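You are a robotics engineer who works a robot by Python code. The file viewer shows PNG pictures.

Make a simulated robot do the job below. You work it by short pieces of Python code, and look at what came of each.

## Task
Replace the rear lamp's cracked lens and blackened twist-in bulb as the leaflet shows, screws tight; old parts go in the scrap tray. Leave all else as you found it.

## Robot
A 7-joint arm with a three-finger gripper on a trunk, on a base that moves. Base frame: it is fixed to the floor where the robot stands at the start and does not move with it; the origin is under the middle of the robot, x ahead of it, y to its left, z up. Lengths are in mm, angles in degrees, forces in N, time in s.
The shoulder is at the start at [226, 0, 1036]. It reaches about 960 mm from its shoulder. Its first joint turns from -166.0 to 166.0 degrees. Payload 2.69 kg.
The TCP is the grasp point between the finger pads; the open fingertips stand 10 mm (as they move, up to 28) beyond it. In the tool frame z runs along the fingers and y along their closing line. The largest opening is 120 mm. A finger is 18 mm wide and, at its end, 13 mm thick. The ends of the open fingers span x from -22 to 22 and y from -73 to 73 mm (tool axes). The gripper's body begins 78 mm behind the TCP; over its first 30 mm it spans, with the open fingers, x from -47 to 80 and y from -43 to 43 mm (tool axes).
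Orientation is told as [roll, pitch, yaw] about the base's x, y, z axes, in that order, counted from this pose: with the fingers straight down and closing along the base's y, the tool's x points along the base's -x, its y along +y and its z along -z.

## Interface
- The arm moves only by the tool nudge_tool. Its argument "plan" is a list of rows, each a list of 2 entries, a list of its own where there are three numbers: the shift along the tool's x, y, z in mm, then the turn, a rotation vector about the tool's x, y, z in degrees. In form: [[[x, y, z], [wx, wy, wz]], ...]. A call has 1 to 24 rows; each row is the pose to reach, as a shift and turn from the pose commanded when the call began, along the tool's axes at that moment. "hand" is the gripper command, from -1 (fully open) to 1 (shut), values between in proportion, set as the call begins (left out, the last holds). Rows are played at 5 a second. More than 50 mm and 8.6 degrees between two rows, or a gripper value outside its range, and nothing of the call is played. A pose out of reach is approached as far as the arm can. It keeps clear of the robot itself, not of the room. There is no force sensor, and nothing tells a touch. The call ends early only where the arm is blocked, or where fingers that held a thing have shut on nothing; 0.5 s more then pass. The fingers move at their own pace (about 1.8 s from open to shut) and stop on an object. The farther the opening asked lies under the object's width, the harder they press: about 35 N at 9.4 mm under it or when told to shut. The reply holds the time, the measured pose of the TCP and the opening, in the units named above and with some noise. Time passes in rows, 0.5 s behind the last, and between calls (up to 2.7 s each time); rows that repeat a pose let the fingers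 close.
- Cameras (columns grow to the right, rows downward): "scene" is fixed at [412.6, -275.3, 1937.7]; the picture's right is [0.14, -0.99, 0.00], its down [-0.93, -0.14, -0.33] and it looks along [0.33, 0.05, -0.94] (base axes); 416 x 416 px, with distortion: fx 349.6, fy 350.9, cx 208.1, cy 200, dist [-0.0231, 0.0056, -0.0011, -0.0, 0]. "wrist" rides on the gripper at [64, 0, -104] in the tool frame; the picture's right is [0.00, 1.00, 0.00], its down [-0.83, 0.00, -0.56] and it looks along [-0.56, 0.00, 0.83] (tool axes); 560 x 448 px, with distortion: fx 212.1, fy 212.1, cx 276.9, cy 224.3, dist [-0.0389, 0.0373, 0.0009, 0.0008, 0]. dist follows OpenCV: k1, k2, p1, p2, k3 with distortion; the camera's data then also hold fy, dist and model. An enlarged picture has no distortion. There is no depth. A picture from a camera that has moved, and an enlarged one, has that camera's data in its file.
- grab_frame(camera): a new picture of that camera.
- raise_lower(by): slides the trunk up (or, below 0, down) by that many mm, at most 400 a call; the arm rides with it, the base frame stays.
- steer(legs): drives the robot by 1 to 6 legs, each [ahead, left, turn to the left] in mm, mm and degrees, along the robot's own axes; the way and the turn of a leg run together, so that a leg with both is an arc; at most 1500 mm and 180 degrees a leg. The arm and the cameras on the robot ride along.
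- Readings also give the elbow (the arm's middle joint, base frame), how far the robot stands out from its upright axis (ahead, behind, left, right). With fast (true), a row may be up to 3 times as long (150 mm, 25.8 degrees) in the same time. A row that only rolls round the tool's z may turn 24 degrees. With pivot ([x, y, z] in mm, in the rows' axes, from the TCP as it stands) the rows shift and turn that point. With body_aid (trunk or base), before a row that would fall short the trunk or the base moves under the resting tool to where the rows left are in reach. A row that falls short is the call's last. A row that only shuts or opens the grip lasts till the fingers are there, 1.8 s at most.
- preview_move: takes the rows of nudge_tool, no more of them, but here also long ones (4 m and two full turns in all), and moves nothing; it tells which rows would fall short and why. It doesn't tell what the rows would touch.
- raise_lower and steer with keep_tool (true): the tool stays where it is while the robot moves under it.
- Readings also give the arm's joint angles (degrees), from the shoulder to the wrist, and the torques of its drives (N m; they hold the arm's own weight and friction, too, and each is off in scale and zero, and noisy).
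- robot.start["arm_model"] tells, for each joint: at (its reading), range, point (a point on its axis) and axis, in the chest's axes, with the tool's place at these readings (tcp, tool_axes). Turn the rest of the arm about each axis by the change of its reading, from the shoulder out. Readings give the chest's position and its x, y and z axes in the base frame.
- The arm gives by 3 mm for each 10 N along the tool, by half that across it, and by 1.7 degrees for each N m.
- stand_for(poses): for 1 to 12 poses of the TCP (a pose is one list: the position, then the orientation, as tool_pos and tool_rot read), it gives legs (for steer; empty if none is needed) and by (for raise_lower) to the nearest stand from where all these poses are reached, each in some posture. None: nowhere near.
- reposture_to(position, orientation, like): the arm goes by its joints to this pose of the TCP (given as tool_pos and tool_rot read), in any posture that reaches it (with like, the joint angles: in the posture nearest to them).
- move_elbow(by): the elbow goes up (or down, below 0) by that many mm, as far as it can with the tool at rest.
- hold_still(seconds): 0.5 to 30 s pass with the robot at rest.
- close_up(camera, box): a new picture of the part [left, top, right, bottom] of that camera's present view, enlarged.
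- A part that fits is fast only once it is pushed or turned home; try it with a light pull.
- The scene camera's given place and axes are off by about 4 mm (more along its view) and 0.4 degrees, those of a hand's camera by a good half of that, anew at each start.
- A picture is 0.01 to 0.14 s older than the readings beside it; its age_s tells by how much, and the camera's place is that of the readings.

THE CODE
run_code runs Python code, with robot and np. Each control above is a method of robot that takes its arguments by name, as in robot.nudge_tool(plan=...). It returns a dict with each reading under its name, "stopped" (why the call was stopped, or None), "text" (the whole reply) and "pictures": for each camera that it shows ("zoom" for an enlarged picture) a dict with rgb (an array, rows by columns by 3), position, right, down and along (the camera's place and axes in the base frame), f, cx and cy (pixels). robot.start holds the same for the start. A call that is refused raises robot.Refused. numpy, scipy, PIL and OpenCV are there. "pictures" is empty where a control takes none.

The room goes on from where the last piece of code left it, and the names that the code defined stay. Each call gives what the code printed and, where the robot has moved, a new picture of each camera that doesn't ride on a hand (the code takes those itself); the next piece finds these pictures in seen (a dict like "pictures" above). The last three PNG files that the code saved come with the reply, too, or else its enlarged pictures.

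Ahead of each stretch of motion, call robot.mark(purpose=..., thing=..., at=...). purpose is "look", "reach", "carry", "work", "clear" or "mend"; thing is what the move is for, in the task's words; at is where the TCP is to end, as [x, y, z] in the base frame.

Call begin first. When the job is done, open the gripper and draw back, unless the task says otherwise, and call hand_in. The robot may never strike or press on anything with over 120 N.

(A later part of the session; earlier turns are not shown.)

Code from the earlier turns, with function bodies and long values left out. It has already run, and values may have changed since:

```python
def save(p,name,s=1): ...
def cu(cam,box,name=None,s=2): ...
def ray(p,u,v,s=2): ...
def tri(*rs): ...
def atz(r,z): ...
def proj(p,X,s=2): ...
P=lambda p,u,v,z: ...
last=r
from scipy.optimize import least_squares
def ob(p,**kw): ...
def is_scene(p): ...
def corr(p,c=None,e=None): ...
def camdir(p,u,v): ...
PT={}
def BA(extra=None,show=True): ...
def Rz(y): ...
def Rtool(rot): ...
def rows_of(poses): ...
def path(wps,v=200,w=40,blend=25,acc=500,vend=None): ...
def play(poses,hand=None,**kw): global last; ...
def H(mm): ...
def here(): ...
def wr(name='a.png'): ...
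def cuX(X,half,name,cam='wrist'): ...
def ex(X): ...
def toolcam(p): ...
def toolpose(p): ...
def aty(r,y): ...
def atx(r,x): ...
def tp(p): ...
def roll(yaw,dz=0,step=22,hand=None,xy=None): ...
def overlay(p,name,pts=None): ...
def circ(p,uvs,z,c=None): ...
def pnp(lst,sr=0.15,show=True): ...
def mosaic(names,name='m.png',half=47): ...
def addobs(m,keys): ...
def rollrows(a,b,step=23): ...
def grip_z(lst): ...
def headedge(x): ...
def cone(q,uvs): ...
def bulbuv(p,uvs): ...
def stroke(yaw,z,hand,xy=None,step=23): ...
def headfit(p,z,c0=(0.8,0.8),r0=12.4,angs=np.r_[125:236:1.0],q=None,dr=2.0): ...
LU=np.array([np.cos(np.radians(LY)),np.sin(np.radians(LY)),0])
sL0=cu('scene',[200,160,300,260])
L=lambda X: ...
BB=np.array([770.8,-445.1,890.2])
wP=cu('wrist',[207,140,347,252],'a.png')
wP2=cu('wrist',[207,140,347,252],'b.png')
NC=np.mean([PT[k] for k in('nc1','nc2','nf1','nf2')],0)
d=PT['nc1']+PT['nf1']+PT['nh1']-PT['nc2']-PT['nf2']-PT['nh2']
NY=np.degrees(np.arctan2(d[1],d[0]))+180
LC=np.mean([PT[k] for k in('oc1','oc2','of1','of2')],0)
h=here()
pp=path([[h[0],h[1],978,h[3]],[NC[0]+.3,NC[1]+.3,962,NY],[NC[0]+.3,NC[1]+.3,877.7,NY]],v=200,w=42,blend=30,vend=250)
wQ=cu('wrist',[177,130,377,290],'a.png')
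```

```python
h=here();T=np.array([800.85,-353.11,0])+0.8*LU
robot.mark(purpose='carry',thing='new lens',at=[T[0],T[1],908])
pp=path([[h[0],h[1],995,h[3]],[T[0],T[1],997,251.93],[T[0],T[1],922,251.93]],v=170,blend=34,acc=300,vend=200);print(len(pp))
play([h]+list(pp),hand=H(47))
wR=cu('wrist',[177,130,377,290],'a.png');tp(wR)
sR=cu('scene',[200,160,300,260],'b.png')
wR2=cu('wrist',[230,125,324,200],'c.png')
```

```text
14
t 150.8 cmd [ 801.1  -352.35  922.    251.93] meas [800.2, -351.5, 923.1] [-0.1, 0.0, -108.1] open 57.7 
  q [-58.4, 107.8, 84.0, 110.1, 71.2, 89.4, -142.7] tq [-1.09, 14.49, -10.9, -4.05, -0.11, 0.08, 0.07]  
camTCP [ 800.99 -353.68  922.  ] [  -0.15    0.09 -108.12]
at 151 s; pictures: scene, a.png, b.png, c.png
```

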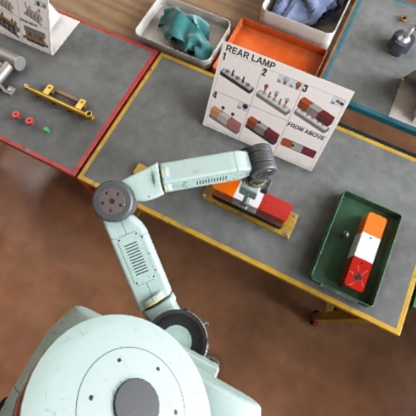

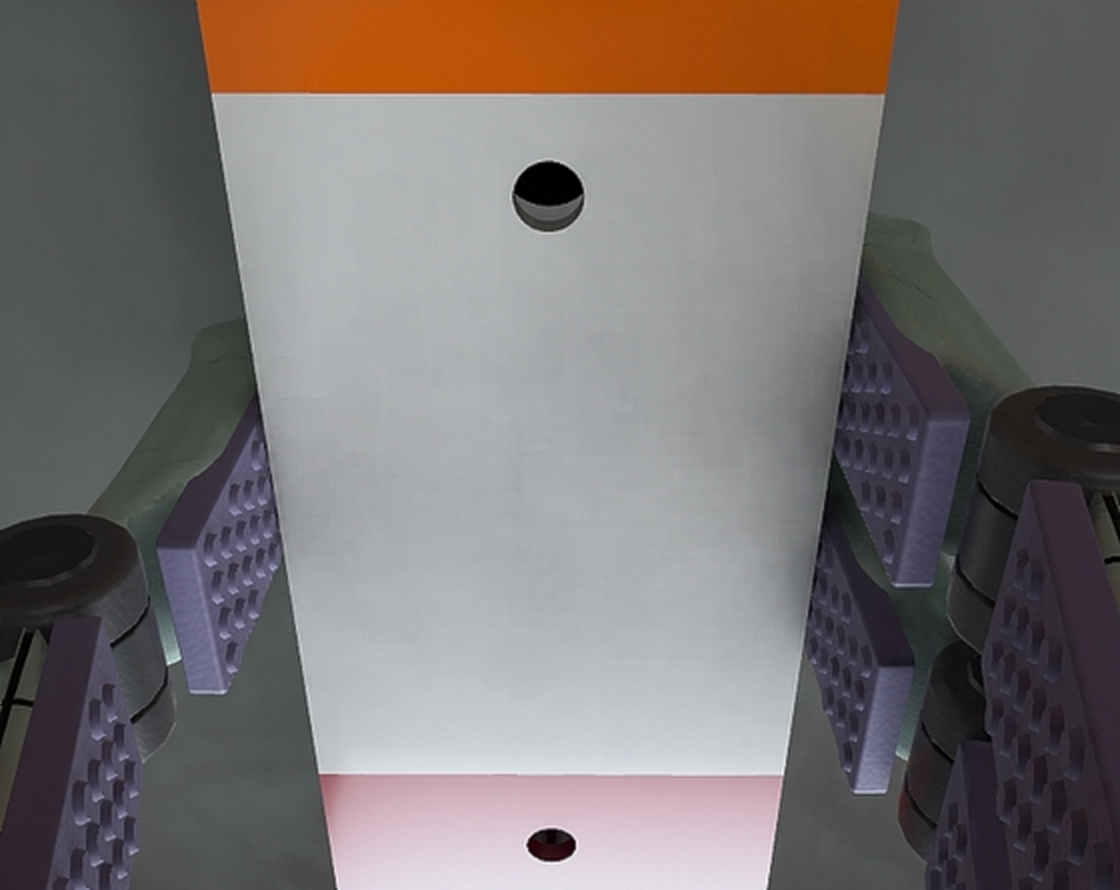

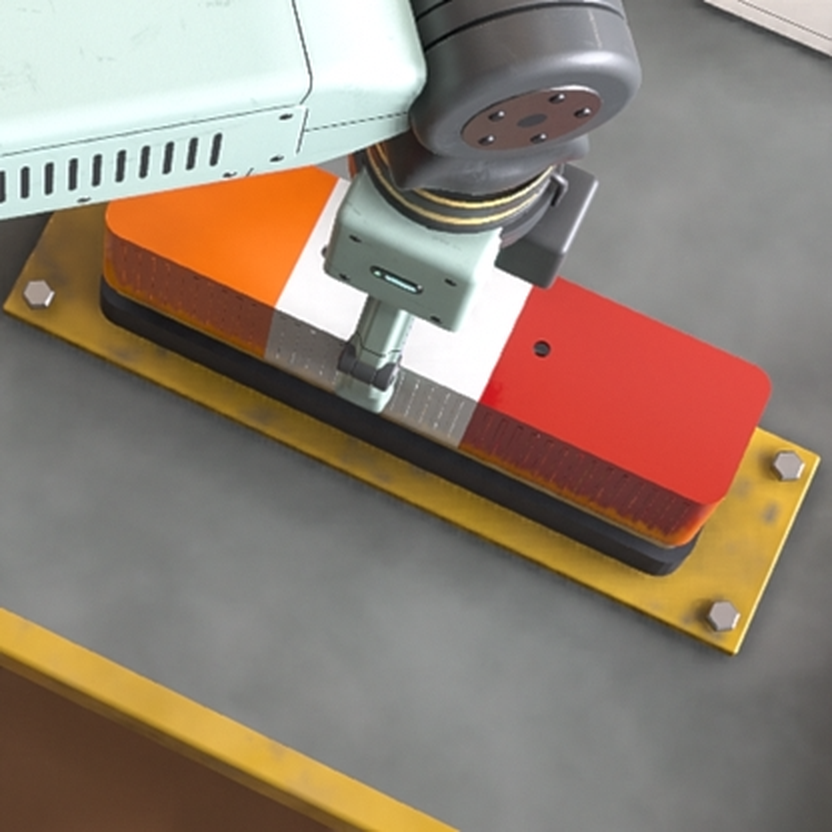

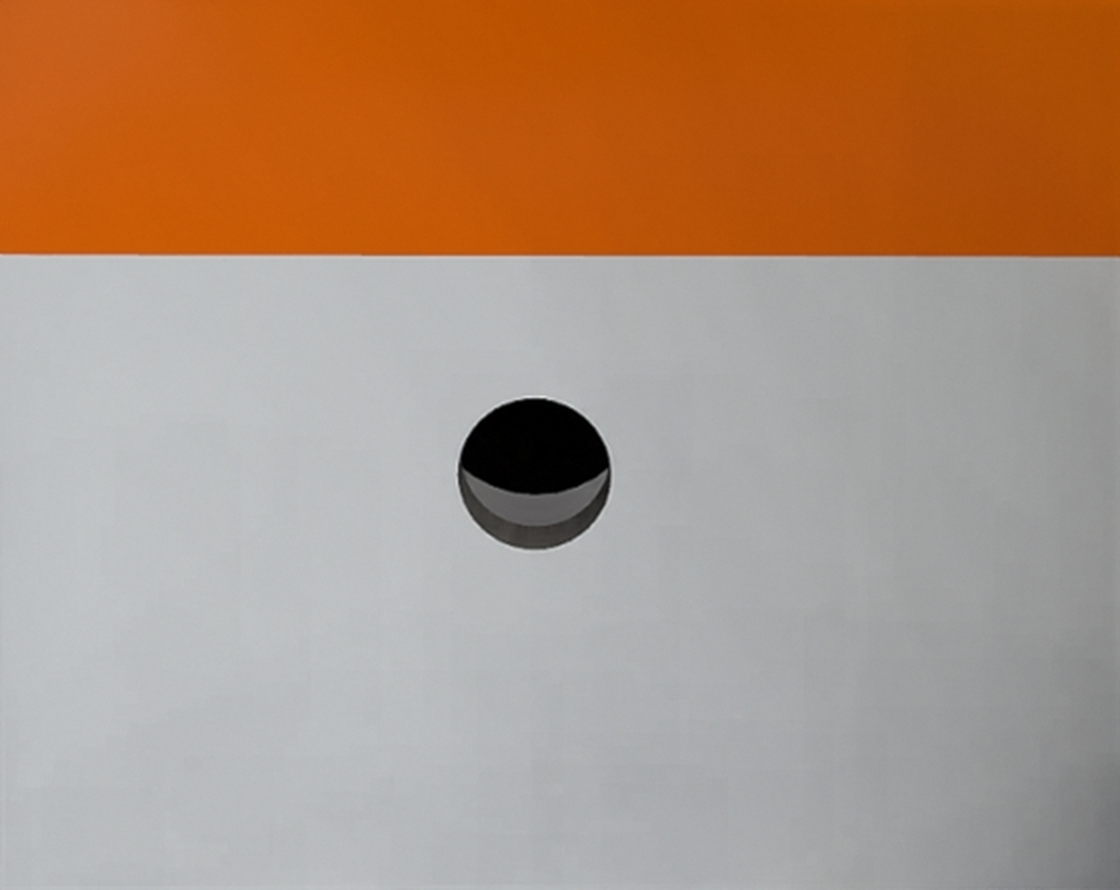

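```python
T2=T-0.7*LU
robot.mark(purpose='work',thing='new lens',at=[T2[0],T2[1],908])
play(path([[T2[0],T2[1],917,251.75],[T2[0],T2[1],904.5,251.75]],v=30,acc=150,blend=2))
wS=cu('wrist',[177,130,377,290],'a.png');tp(wS)
sR=cu('scene',[200,160,300,260],'b.png')
save(sL0,'c.png',2)
```

```text
t 151.8 cmd [ 800.88 -353.01  904.5   251.75] meas [800.2, -352.1, 909.1] [0.0, 0.0, -108.1] open 57.7 
  q [-58.1, 106.9, 85.4, 110.9, 72.5, 88.2, -143.2] tq [-0.68, 13.07, -8.29, -2.73, -0.3, -0.07, 0.04]  
camTCP [ 800.14 -353.44  908.22] [   0.02    0.07 -108.05]
at 152 s; pictures: scene, a.png, b.png, c.png
```

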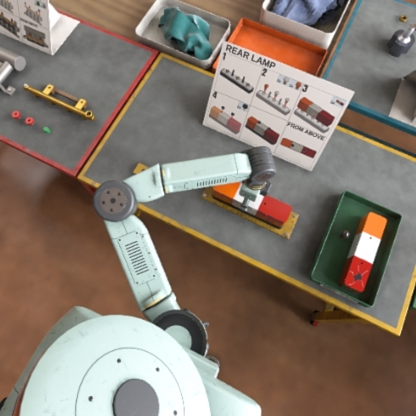

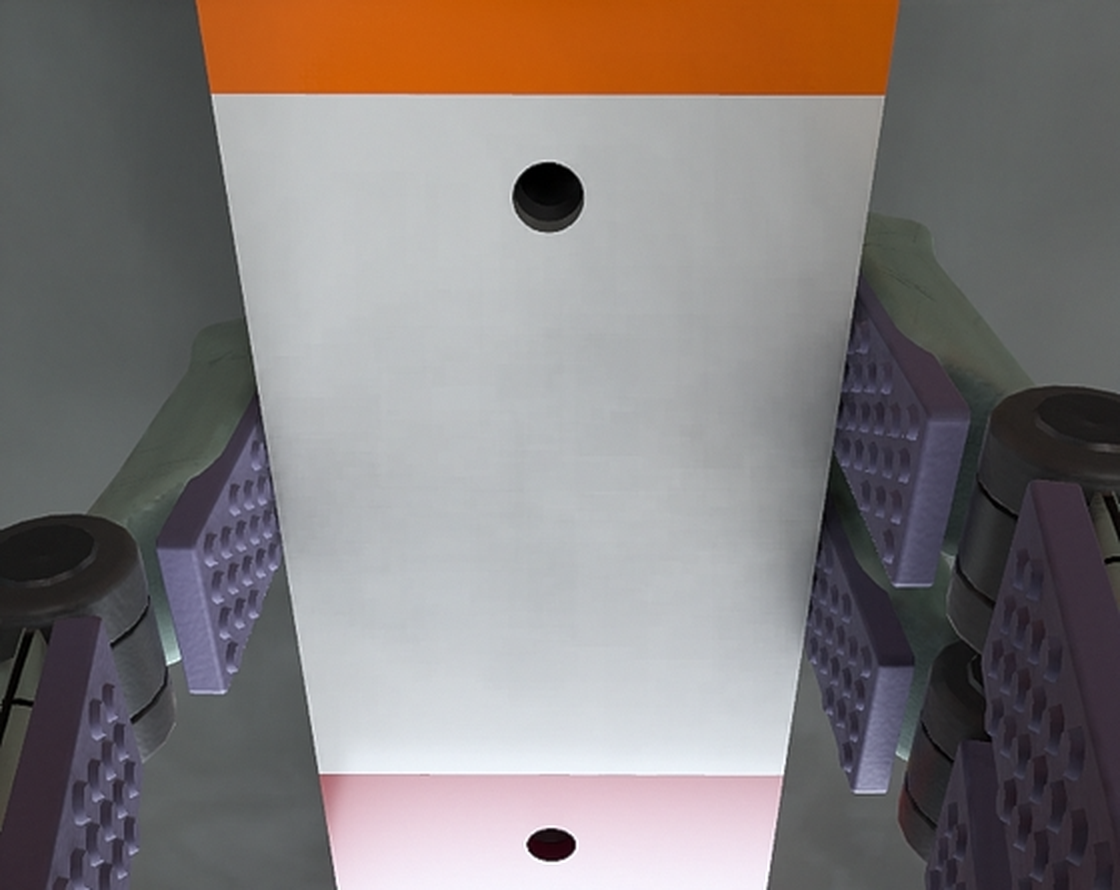

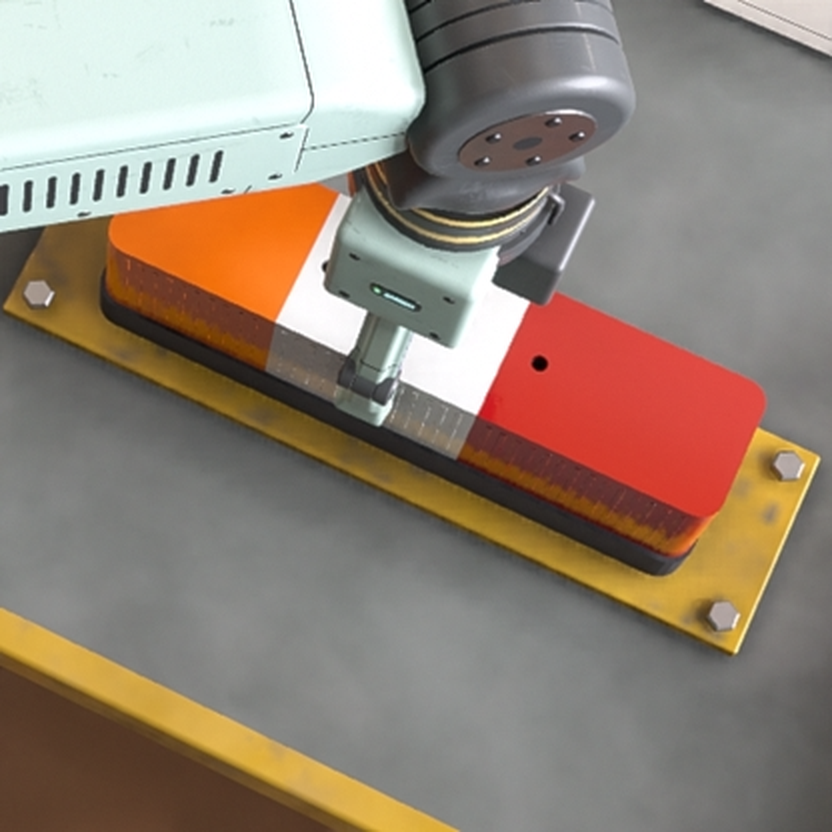

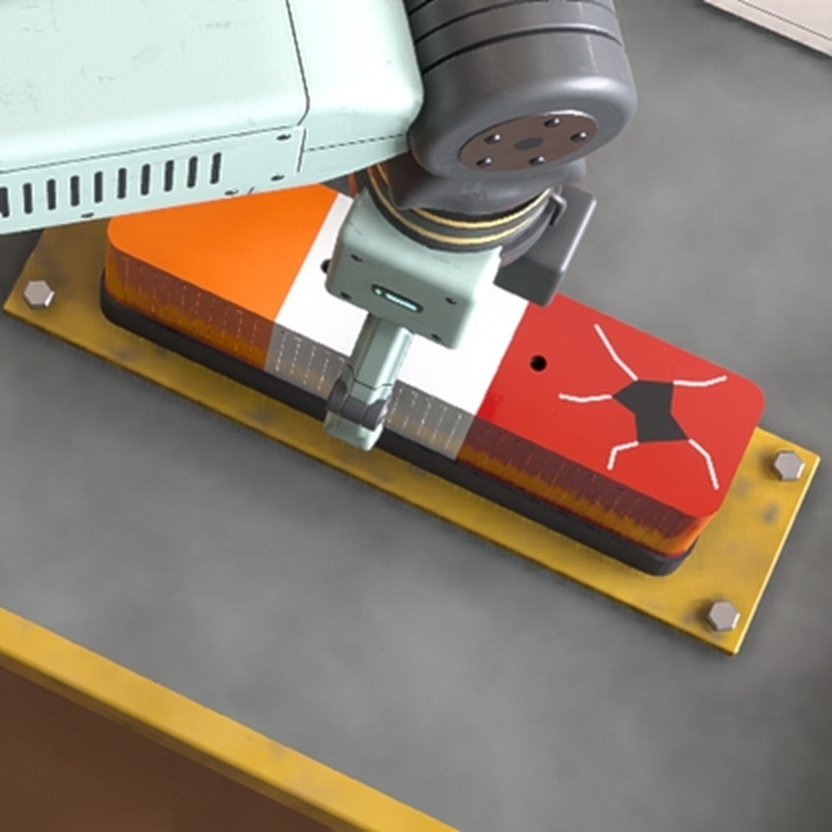

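```python
B1=PT['bh1'].copy();B2=PT['bh2'].copy()
h=here()
robot.mark(purpose='reach',thing='right lens screw',at=[B2[0],B2[1],864.5])
pp=path([[h[0],h[1],972,252],[B2[0]-10,B2[1]-50,962,252],[B2[0],B2[1]+.3,915,252],[B2[0],B2[1]+.3,864.3,252]],v=220,blend=32,vend=250);print(len(pp))
play([h]+list(pp),hand=H(70))
wW=cu('wrist',[227,160,327,240],'a.png');tp(wW)
sW=cu('scene',[215,165,281,231],'b.png')
```

```text
13
t 155.4 cmd [836.79 -81.46 864.3  252.  ] meas [836.4, -80.0, 866.1] [0.0, 0.0, -108.1] open 69.1 
  q [-87.5, 97.6, 86.4, 105.3, 81.7, 91.4, -108.2] tq [-1.53, 15.9, -11.03, -1.78, -0.14, 0.03, 0.08]  
camTCP [835.   -81.68 865.09] [  -0.03    0.01 -108.16]
at 155 s; pictures: scene, a.png, b.png
```

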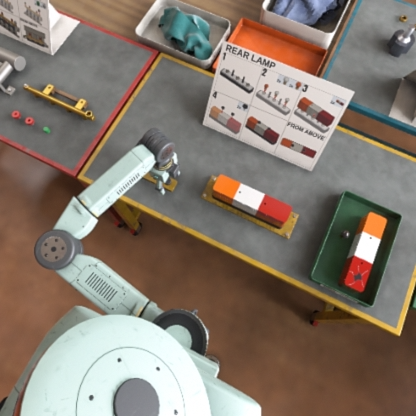

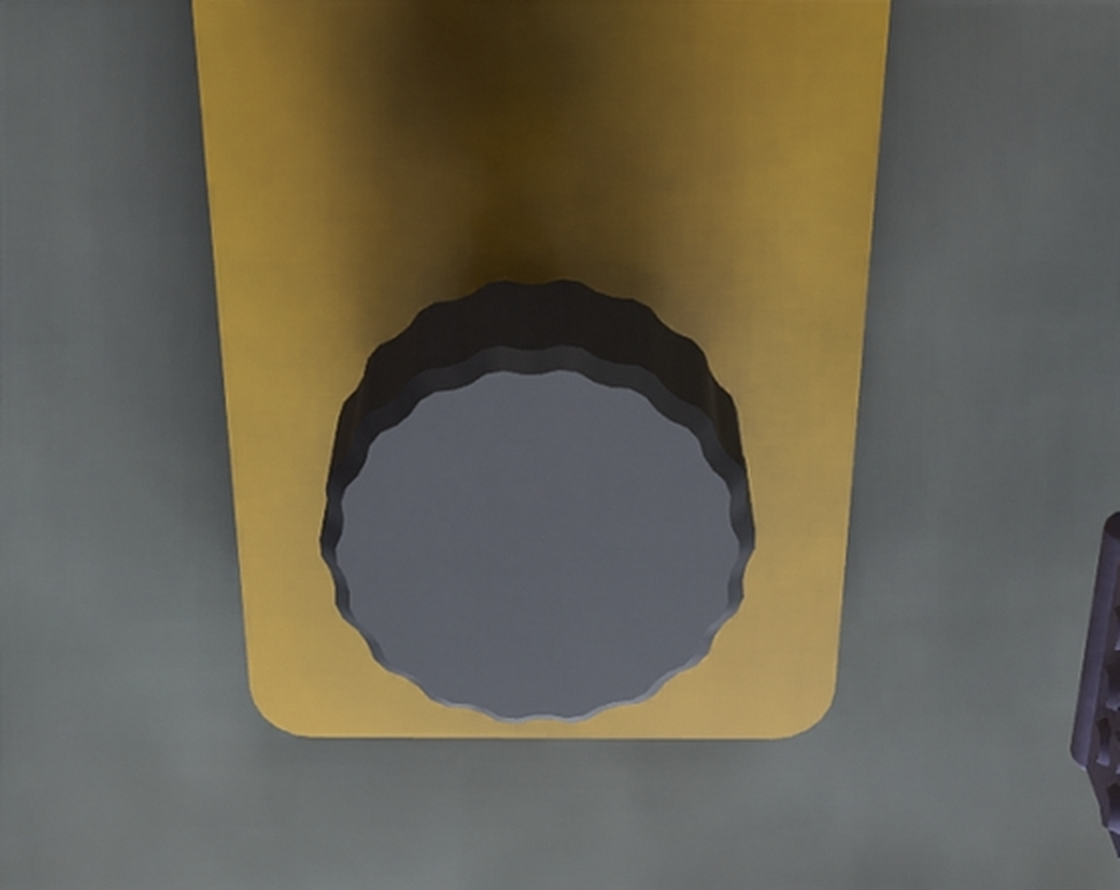

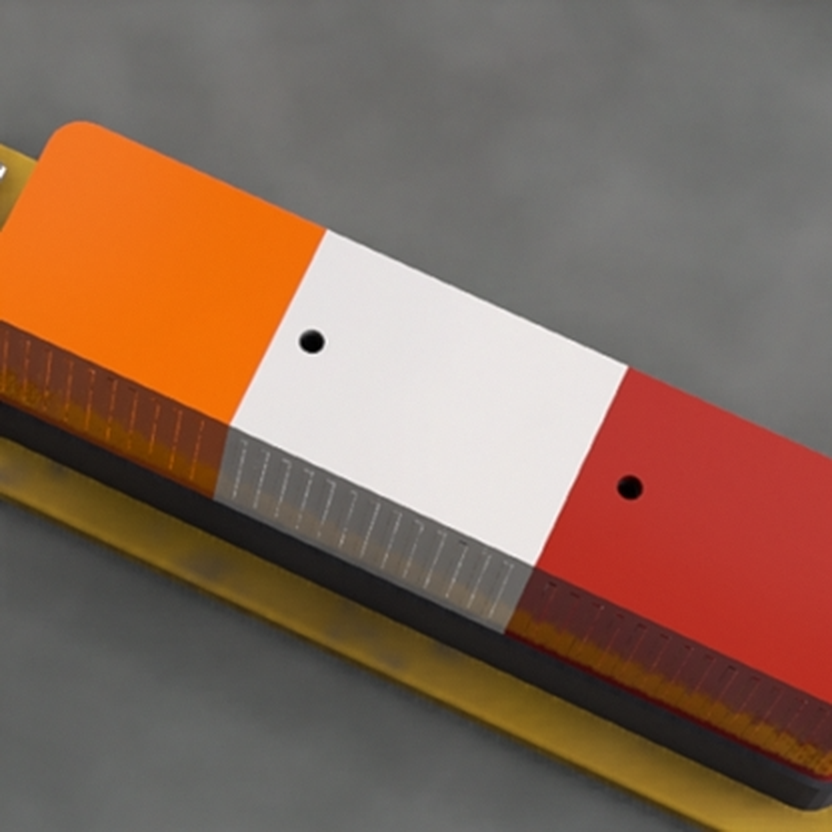

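```python
for k in('oc1','oc2','of1','of2'): PT[k]=PT[k]-0.45*LU
S2=np.array([783.8,-404.85,927.1]);S1=np.array([810.55,-322.6,927.1])
h=here()
robot.mark(purpose='carry',thing='right lens screw',at=[S2[0],S2[1],942.5])
pp=path([[h[0],h[1],920,252],[825,-165,982,256],[S2[0],S2[1]+.3,990,268],[S2[0],S2[1]+.3,969,268]],v=220,blend=32,acc=300,vend=300);print(len(pp))
play([h]+list(pp),hand=H(15))
wY=cu('wrist',[227,160,327,240],'a.png');tp(wY)
m=mosaic(['oc1','oc2','of1','of2'])
```

```text
13
t 159.4 cmd [ 783.8  -404.55  969.    268.  ] meas [783.8, -404.9, 970.2] [-0.1, -0.2, -91.9] open 24.2 
  q [-51.1, 111.6, 80.2, 106.4, 66.4, 92.7, -163.9] tq [-1.23, 14.41, -10.28, -4.69, -0.18, 0.16, 0.15]  
camTCP [ 783.69 -406.53  968.99] [ -0.23   0.01 -91.87]
at 159 s; pictures: scene, a.png, m.png
```

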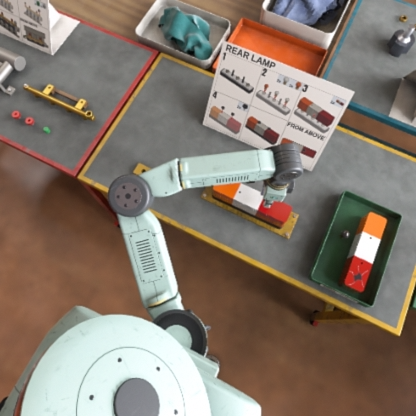

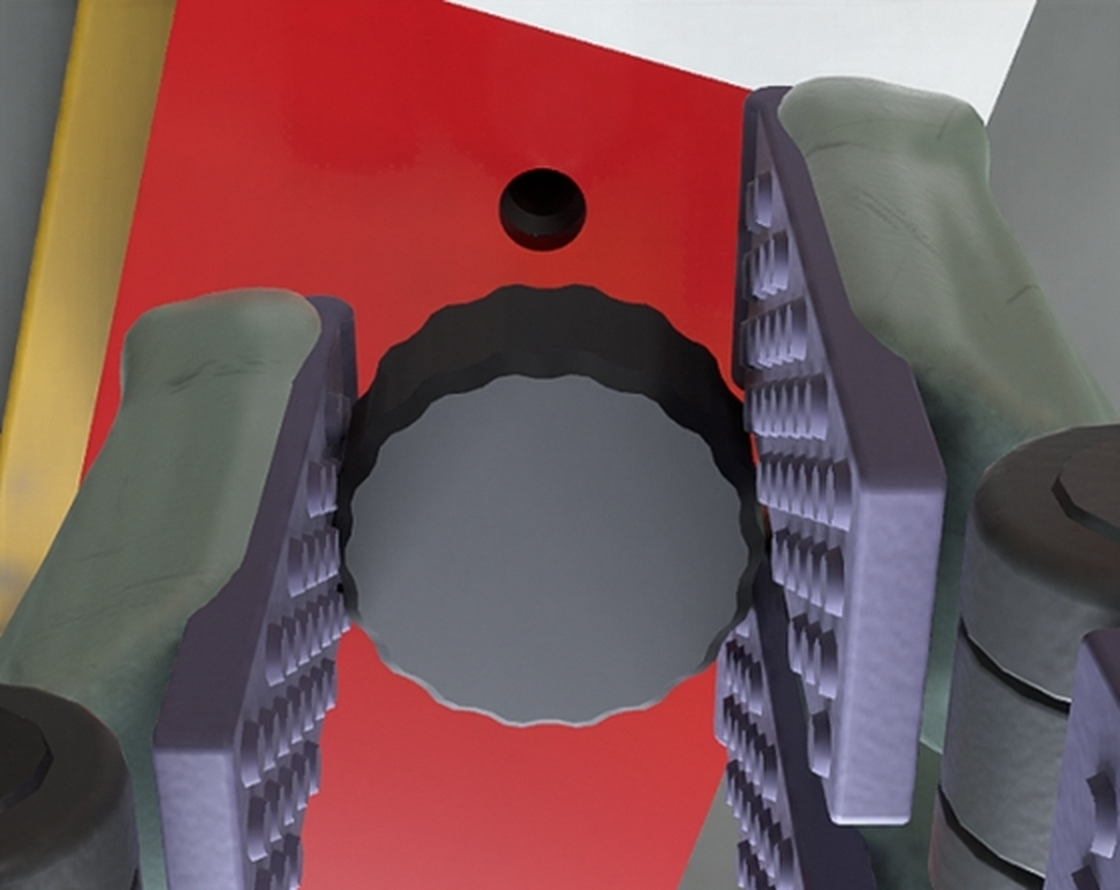

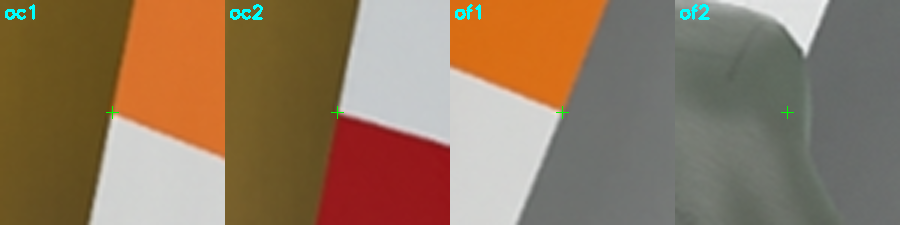

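```python
e=pnp([m[k] for k in('oc1','oc2','of1')]);t,R=toolpose(corr(wY,e))
hw=atz(ray(corr(wY,None,e),543,209),909.36);print('hole',hw,R.T@(hw-t),'post',R.T@(np.r_[S2[:2],906]-t))
tc=toolcam(wY)
for z in (10,10.8,12): print(circ(wY,[(581,374),(648,392),(703,435),(737,490),(747,552),(735,614),(701,668),(648,705),(583,721),(515,719),(450,702),(396,665),(362,611),(351,549),(361,488),(394,434),(446,395),(511,375)],z,tc))
```

```text
PnP grip centre [ 784.53 -405.55  969.01] [ -0.24   0.   -92.02] at tip [ 784.45 -405.55  949.01] res [ 0.23 -0.23 -0.12  0.02 -0.14  0.24]
hole [ 783.92 -405.1   909.36] [ 1.63  0.23 59.66] post [ 1.87  0.11 63.02]
(array([ 0.48,  0.97, 10.  ]), np.float64(11.442777311829248), np.float64(0.12631042429978295))
(array([ 0.02,  0.97, 10.8 ]), np.float64(11.521785138889744), np.float64(0.1271825475515996))
(array([-0.66,  0.96, 12.  ]), np.float64(11.64029687948049), np.float64(0.1284907324293254))
at 159 s; pictures: none, as the robot has not moved
```

```python
tx,ty=783.05,-403.45
play(path([[tx,ty,955,268],[tx,ty,939.7,268]],v=55,acc=200,blend=4))
m=mosaic(['oc2','of1']);pnp(list(m.values()))
x=cu('wrist',[227,160,327,240],'a.png');tp(x)
```

```text
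t 160.5 cmd [ 783.05 -403.45  939.7   268.  ] meas [782.7, -403.2, 942.8] [-0.1, -0.2, -91.9] open 24.2 
  q [-51.5, 110.0, 82.8, 108.6, 68.7, 90.2, -164.6] tq [-0.66, 12.95, -8.45, -2.66, -0.46, 0.19, 0.2]  
PnP grip centre [ 783.71 -403.53  941.43] [ -0.23   0.07 -91.99] at tip [ 783.63 -403.5   921.43] res [-0.29 -0.3   0.18  0.23]
camTCP [ 784.61 -404.56  941.44] [ -0.22   0.05 -91.78]
at 161 s; pictures: scene, m.png, a.png
```

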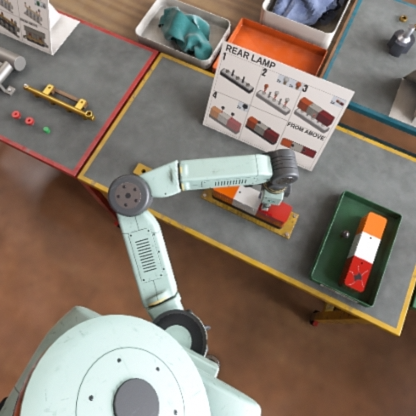

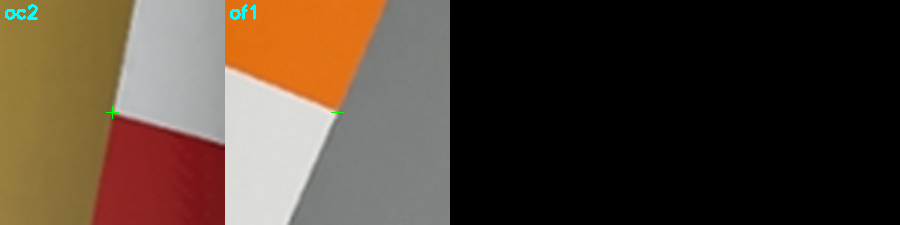

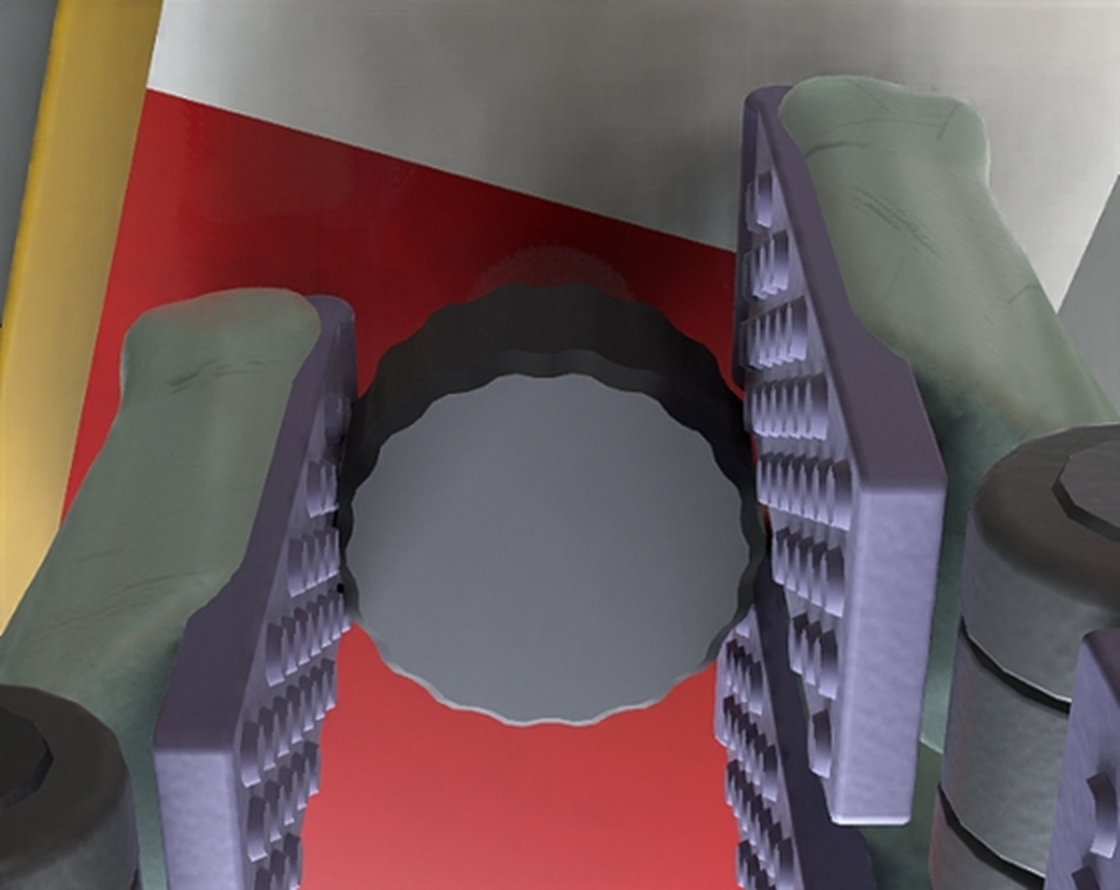

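```python
robot.mark(purpose='work',thing='right lens screw',at=[S2[0],S2[1],938])
h=here();play(rollrows(h,np.array([783.9,-404.5,938.8,-60])))
m=mosaic(['oc1','oc2','of1']);pnp(list(m.values()))
x=cu('wrist',[227,160,327,240],'a.png');tp(x)
```

```text
t 164.1 cmd [ 783.9 -404.5  938.8  -60. ] meas [783.1, -404.2, 939.7] [-0.2, -0.1, -59.6] open 24.2 
  q [-49.3, 98.8, 75.3, 108.7, 76.7, 100.8, 159.6] tq [0.19, 13.93, -9.42, -2.52, -0.17, -0.39, 0.11]  
PnP grip centre [ 782.95 -403.87  940.62] [ -0.08   0.01 -59.71] at tip [ 782.92 -403.88  920.62] res [ 0.07  0.13 -0.17 -0.27  0.04  0.07]
camTCP [ 784.4  -404.98  941.11] [ -0.07  -0.01 -59.58]
at 164 s; pictures: scene, m.png, a.png
```

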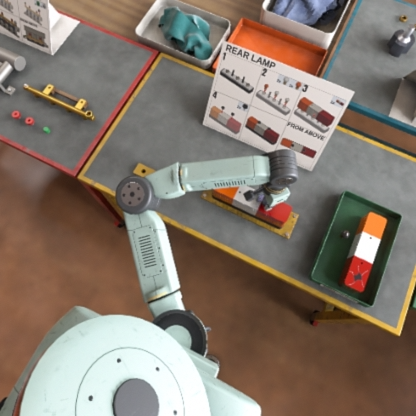

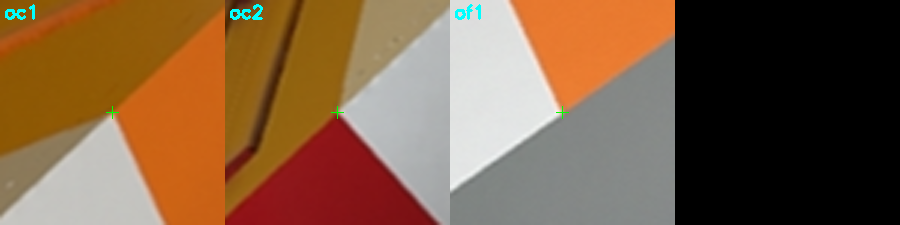

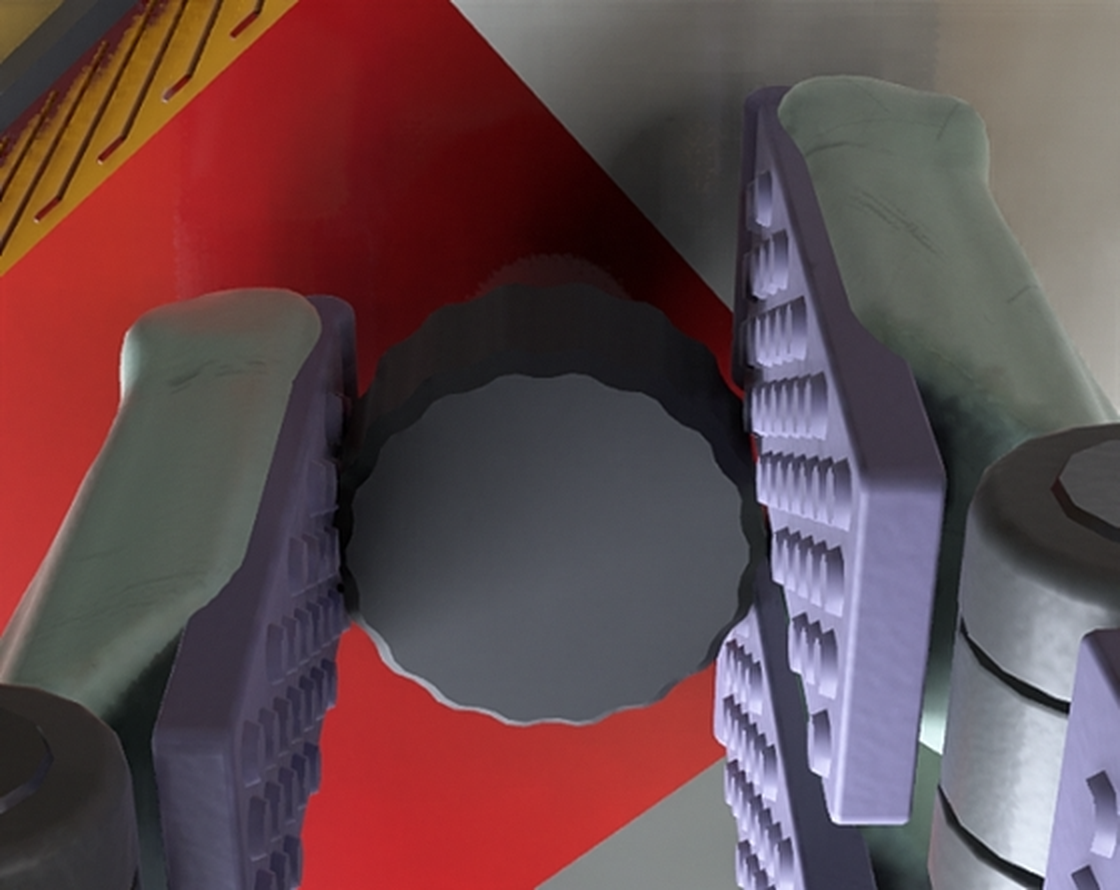

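```python
for i in range(3):
    z=941.0-i*0.95
    robot.mark(purpose='work',thing='right lens screw',at=[S2[0],S2[1],z-1])
    stroke(269,z,H(36))
    stroke(-60,z-1.5,H(15))
    m=mosaic(['oc1','oc2','of1'],'/tmp/m.png');print('stroke',i+2,grip_z(list(m.values())))
    if last['joint torques'][6]>0.35: break
x=cu('wrist',[227,160,327,240],'a.png')
if last['joint torques'][6]<0.35:
    stroke(269,938.2,H(36))
    stroke(179,937.5,H(15))
    for i in range(6):
        if last['joint torques'][6]>0.35: break
        h=here();play(rollrows(h,h+[0,0,-.1,-35],step=16))
    x=cu('wrist',[227,160,327,240],'b.png');tp(x)
```

```text
t 168.1 cmd [ 783.9 -404.5  941.   269. ] meas [782.9, -404.9, 941.8] [0.1, 0.2, -90.8] open 35.6 
  q [-51.6, 113.0, 84.8, 108.6, 66.7, 87.5, -164.8] tq [-2.08, 14.81, -10.05, -4.25, -0.27, 0.13, 0.11]  
t 172.3 cmd [ 783.9 -404.5  939.5  -60. ] meas [784.0, -405.6, 940.9] [0.1, -0.1, -60.0] open 24.6 
  q [-49.8, 100.8, 76.6, 108.7, 75.4, 98.7, 160.6] tq [-1.03, 14.56, -9.98, -2.3, -0.12, 0.22, 0.07]  
stroke 2 [ 783.63 -404.97  940.22]
t 176.4 cmd [ 783.9  -404.5   940.05  269.  ] meas [783.9, -405.8, 940.4] [0.2, 0.1, -90.8] open 35.6 
  q [-51.5, 111.4, 83.9, 108.7, 68.0, 88.7, -165.4] tq [-1.37, 14.27, -10.48, -4.17, -0.25, 0.16, 0.11]  
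t 180.8 cmd [ 783.9  -404.5   938.55  -60.  ] meas [783.2, -404.3, 939.1] [0.1, 0.0, -60.1] open 24.5 
  q [-49.4, 99.7, 76.1, 108.7, 76.3, 99.9, 160.2] tq [-0.75, 14.86, -10.62, -1.79, -0.69, 0.48, 0.09]  
stroke 3 [ 783.73 -405.14  938.81]
t 184.8 cmd [ 783.9 -404.5  939.1  269. ] meas [782.8, -404.5, 939.0] [0.1, 0.0, -90.8] open 35.8 
  q [-51.8, 113.9, 85.8, 108.8, 66.1, 86.1, -164.5] tq [-1.02, 14.75, -9.76, -4.82, -0.26, 0.22, 0.08]  
t 189.3 cmd [ 783.9 -404.5  937.6  -60. ] meas [784.2, -403.9, 938.0] [0.1, -0.2, -60.2] open 24.5 
  q [-49.1, 98.2, 75.1, 108.8, 77.3, 101.1, 160.1] tq [-1.14, 15.21, -10.13, -2.61, -0.2, 0.4, 0.13]  
stroke 4 [ 783.87 -405.16  938.03]
t 193.4 cmd [ 783.9 -404.5  938.2  269. ] meas [784.3, -403.7, 937.7] [-0.1, 0.1, -90.6] open 35.8 
  q [-51.4, 111.4, 84.4, 108.6, 67.9, 88.4, -165.4] tq [-1.32, 15.2, -10.39, -3.58, -0.3, 0.21, 0.07]  
t 195.4 cmd [ 783.9 -404.5  937.5  179. ] meas [782.9, -403.8, 938.2] [-0.2, 0.0, 178.9] open 23.8 
  q [-50.1, 102.2, 78.0, 109.0, 74.6, 97.3, -78.2] tq [0.14, 15.04, -11.69, -3.99, 0.59, -0.87, 0.16]  
t 196.3 cmd [ 783.9 -404.5  937.4  144. ] meas [783.3, -403.3, 938.1] [-0.1, -0.2, 143.8] open 23.8 
  q [-49.9, 101.6, 77.5, 108.8, 74.9, 98.1, -43.2] tq [0.53, 15.19, -11.58, -3.85, 0.59, -1.49, 0.17]  
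t 197.2 cmd [ 783.9 -404.5  937.3  109. ] meas [783.7, -403.6, 936.8] [-0.1, -0.4, 109.5] open 23.8 
  q [-49.9, 102.1, 77.9, 108.6, 74.6, 97.7, -8.6] tq [1.07, 14.97, -11.58, -3.1, -0.02, -0.97, 0.37]  
camTCP [ 784.33 -403.91  938.57] [ -0.12  -0.33 109.41]
at 197 s; pictures: scene, m.png, a.png, b.png
```

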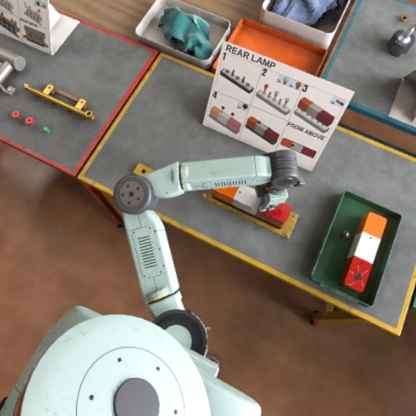

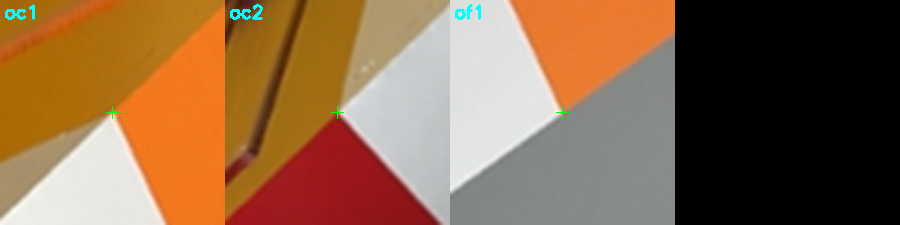

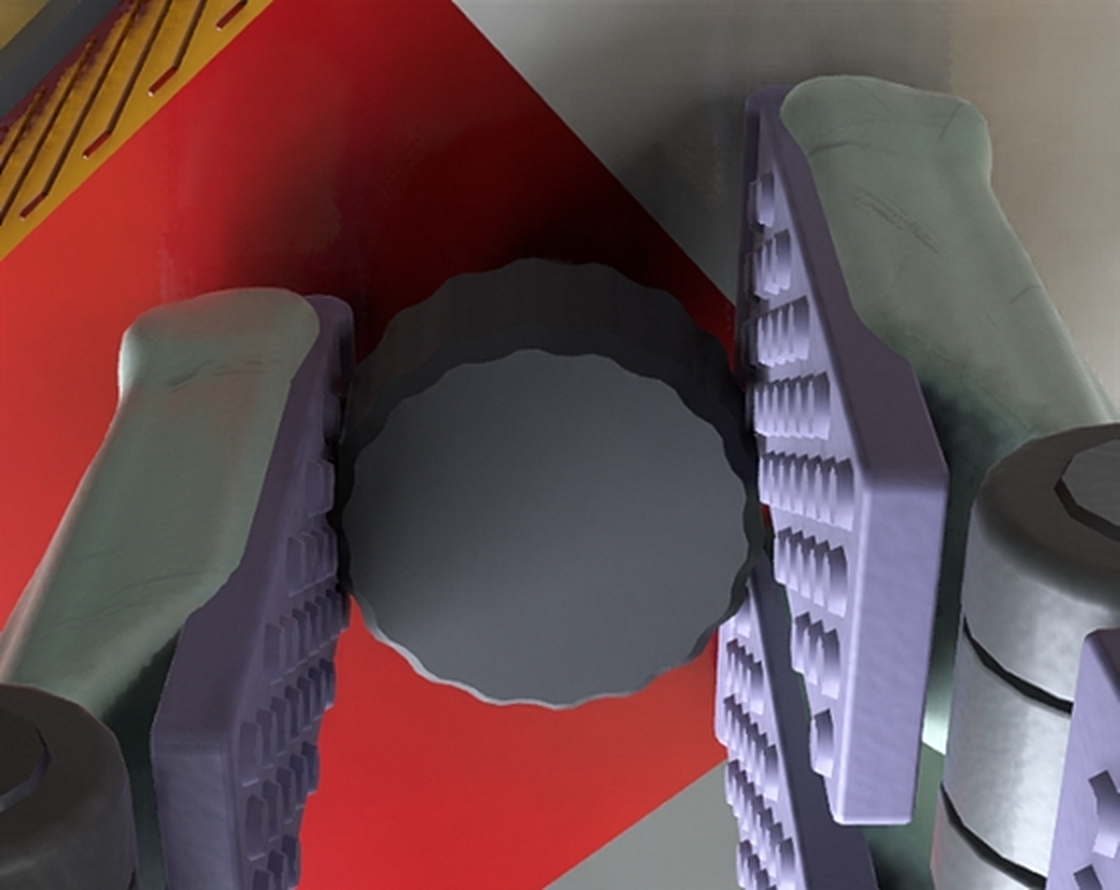

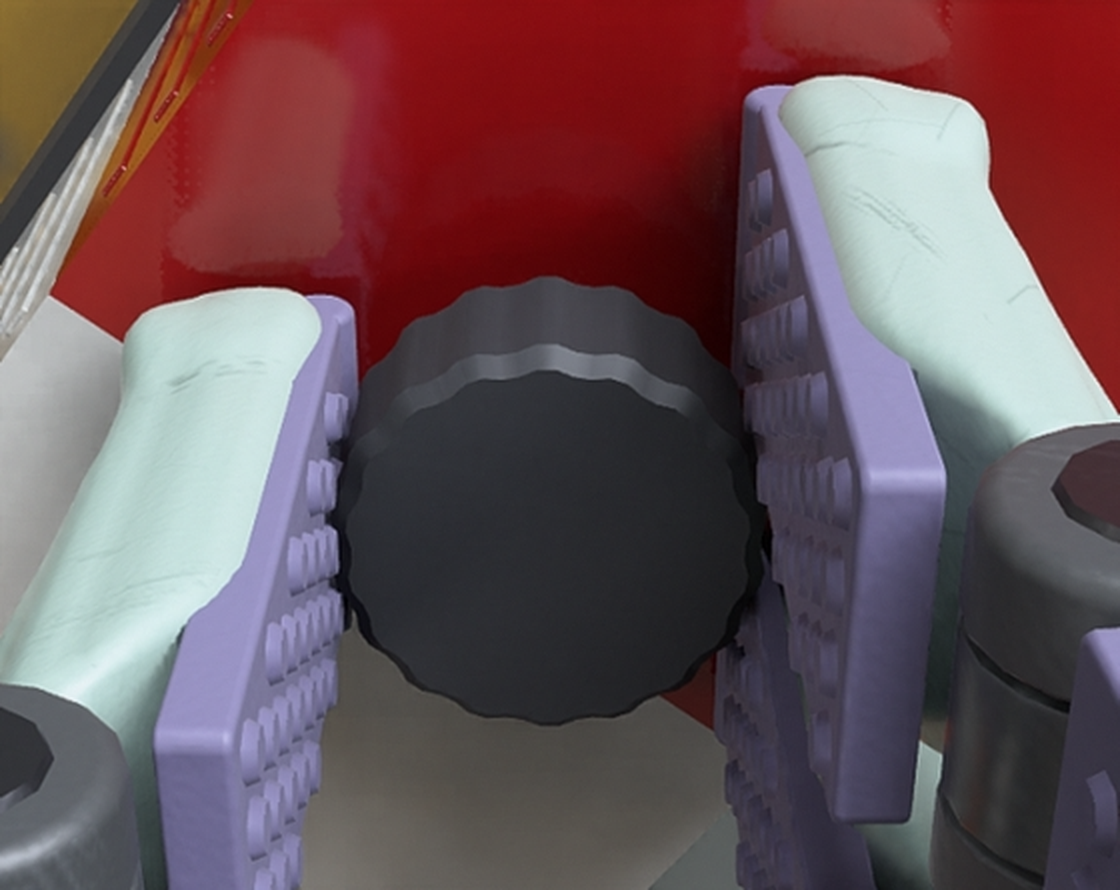

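```python
h=here();play([h+[0,0,0,-4],h+[0,0,0,-8]])
x=cu('wrist',[227,160,327,240],'b.png');tp(x)
```

```text
t 197.9 cmd [ 783.9 -404.5  937.3  101. ] meas [783.7, -403.7, 936.8] [-0.1, -0.3, 101.4] open 23.8 
  q [-49.8, 101.5, 77.4, 108.7, 75.1, 98.3, -0.9] tq [-0.22, 14.91, -11.21, -2.9, -0.05, -0.51, 0.45]  
camTCP [ 784.08 -403.59  937.58] [ -0.11  -0.25 101.47]
at 198 s; pictures: scene, b.png
```

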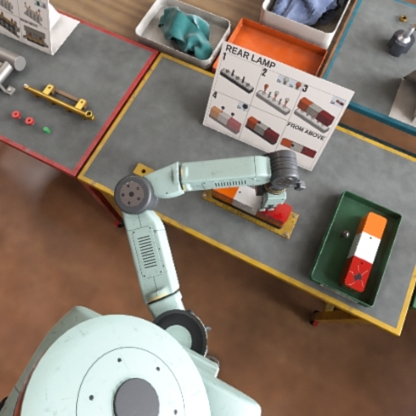

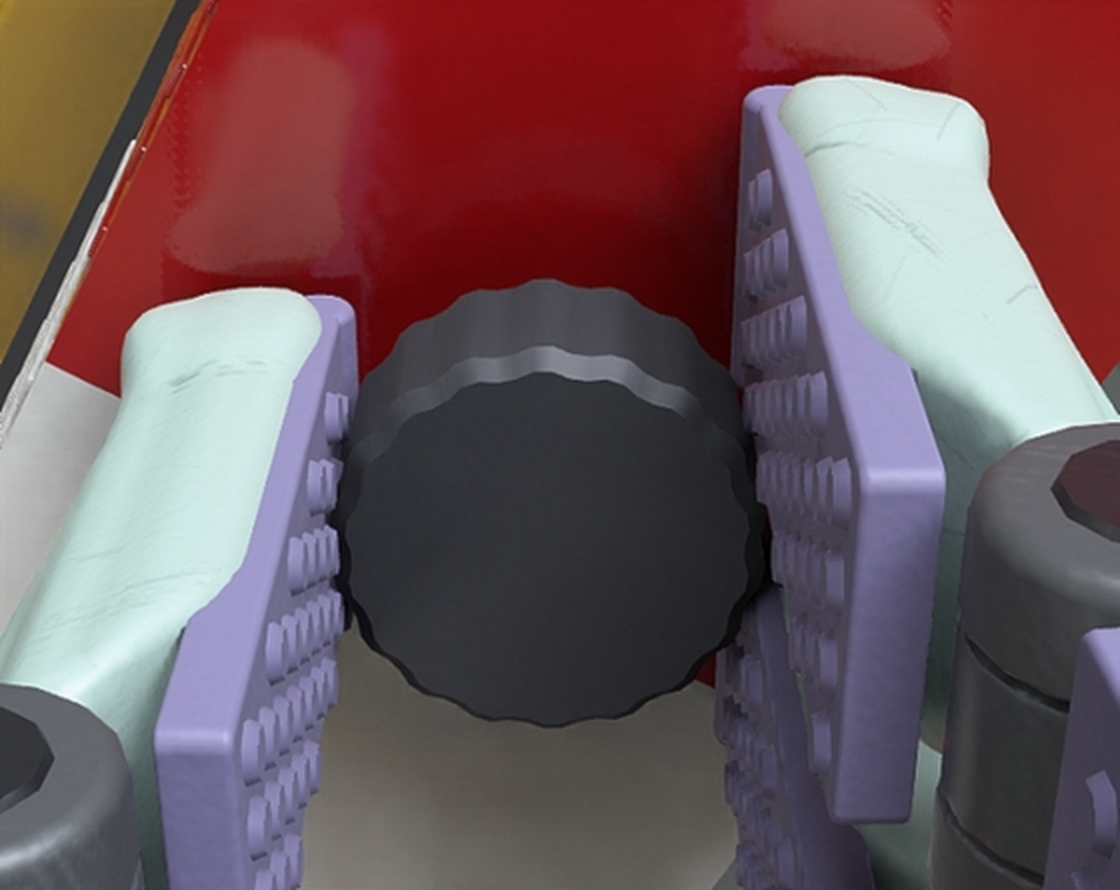

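```python
def flute(p):
    pts=headfit(p,11.6,c0=(0.3,0.9),r0=12.4,angs=np.r_[135:226:1.0],dr=1.6)
    a=np.radians(np.r_[135:226:1.0]);r=np.linalg.norm(pts[:,:2]-[0.3,0.9],axis=1)
    A=np.c_[np.ones(len(a)),np.cos(a),np.sin(a),np.cos(18*a),np.sin(18*a)]
    s=least_squares(lambda c:A@c-r,np.linalg.lstsq(A,r,rcond=None)[0],loss='soft_l1',f_scale=.05).x
    return np.degrees(np.arctan2(s[4],s[3]))/18,np.hypot(s[3],s[4])
f0=flute(x);print(f0)
h=here();play([h+[0,0,0,-4],h+[0,0,0,-8]])
x=cu('wrist',[227,160,327,240],'b.png');tp(x);print(flute(x))
```

```text
(np.float64(-1.253542717835114), np.float64(0.20788052467168563))
t 198.5 cmd [ 783.9 -404.5  937.3   93. ] meas [783.6, -404.1, 936.8] [-0.2, -0.1, 93.6] open 24.4 
  q [-49.7, 100.8, 76.9, 108.8, 75.6, 98.7, 6.8] tq [0.59, 15.47, -10.82, -2.12, -0.62, -0.38, 0.49]  
camTCP [ 784.09 -404.77  937.42] [-0.18 -0.02 93.53]
(np.float64(-5.061404624327988), np.float64(0.1978782739910267))
at 199 s; pictures: scene, b.png
```

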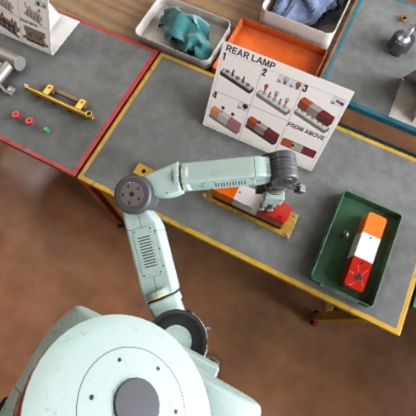

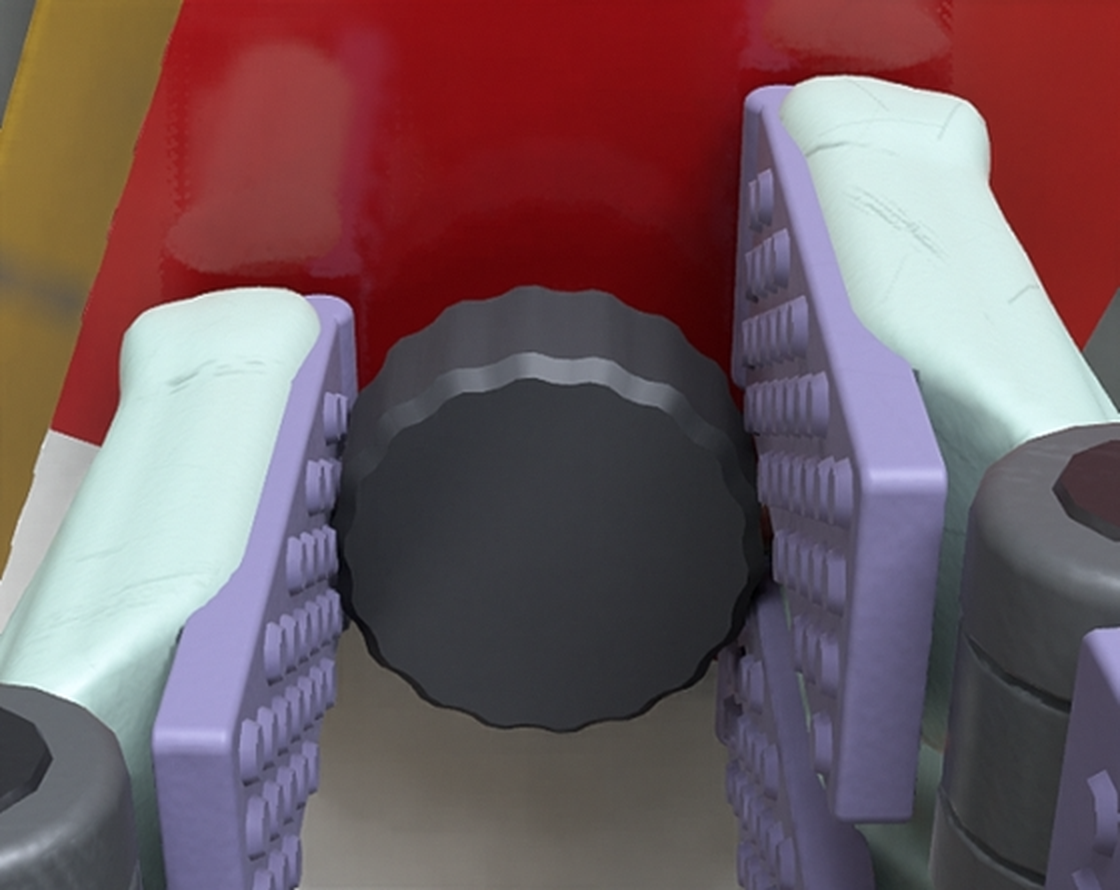

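```python
h=here();play([h+[0,0,0,-4],h+[0,0,0,-9]],hand=H(13))
x=cu('wrist',[227,160,327,240],'b.png');tp(x);print(flute(x))
```

```text
t 199.3 cmd [ 783.9 -404.5  937.3   84. ] meas [783.6, -404.0, 936.7] [-0.2, -0.3, 84.6] open 23.7 
  q [-49.4, 100.2, 76.5, 108.7, 76.1, 99.5, 15.7] tq [-0.27, 14.74, -10.97, -2.62, -0.11, -0.47, 0.44]  
camTCP [ 784.71 -404.07  937.32] [-0.23 -0.2  84.57]
(np.float64(6.844273552690201), np.float64(0.20481061665923572))
at 199 s; pictures: scene, b.png
```

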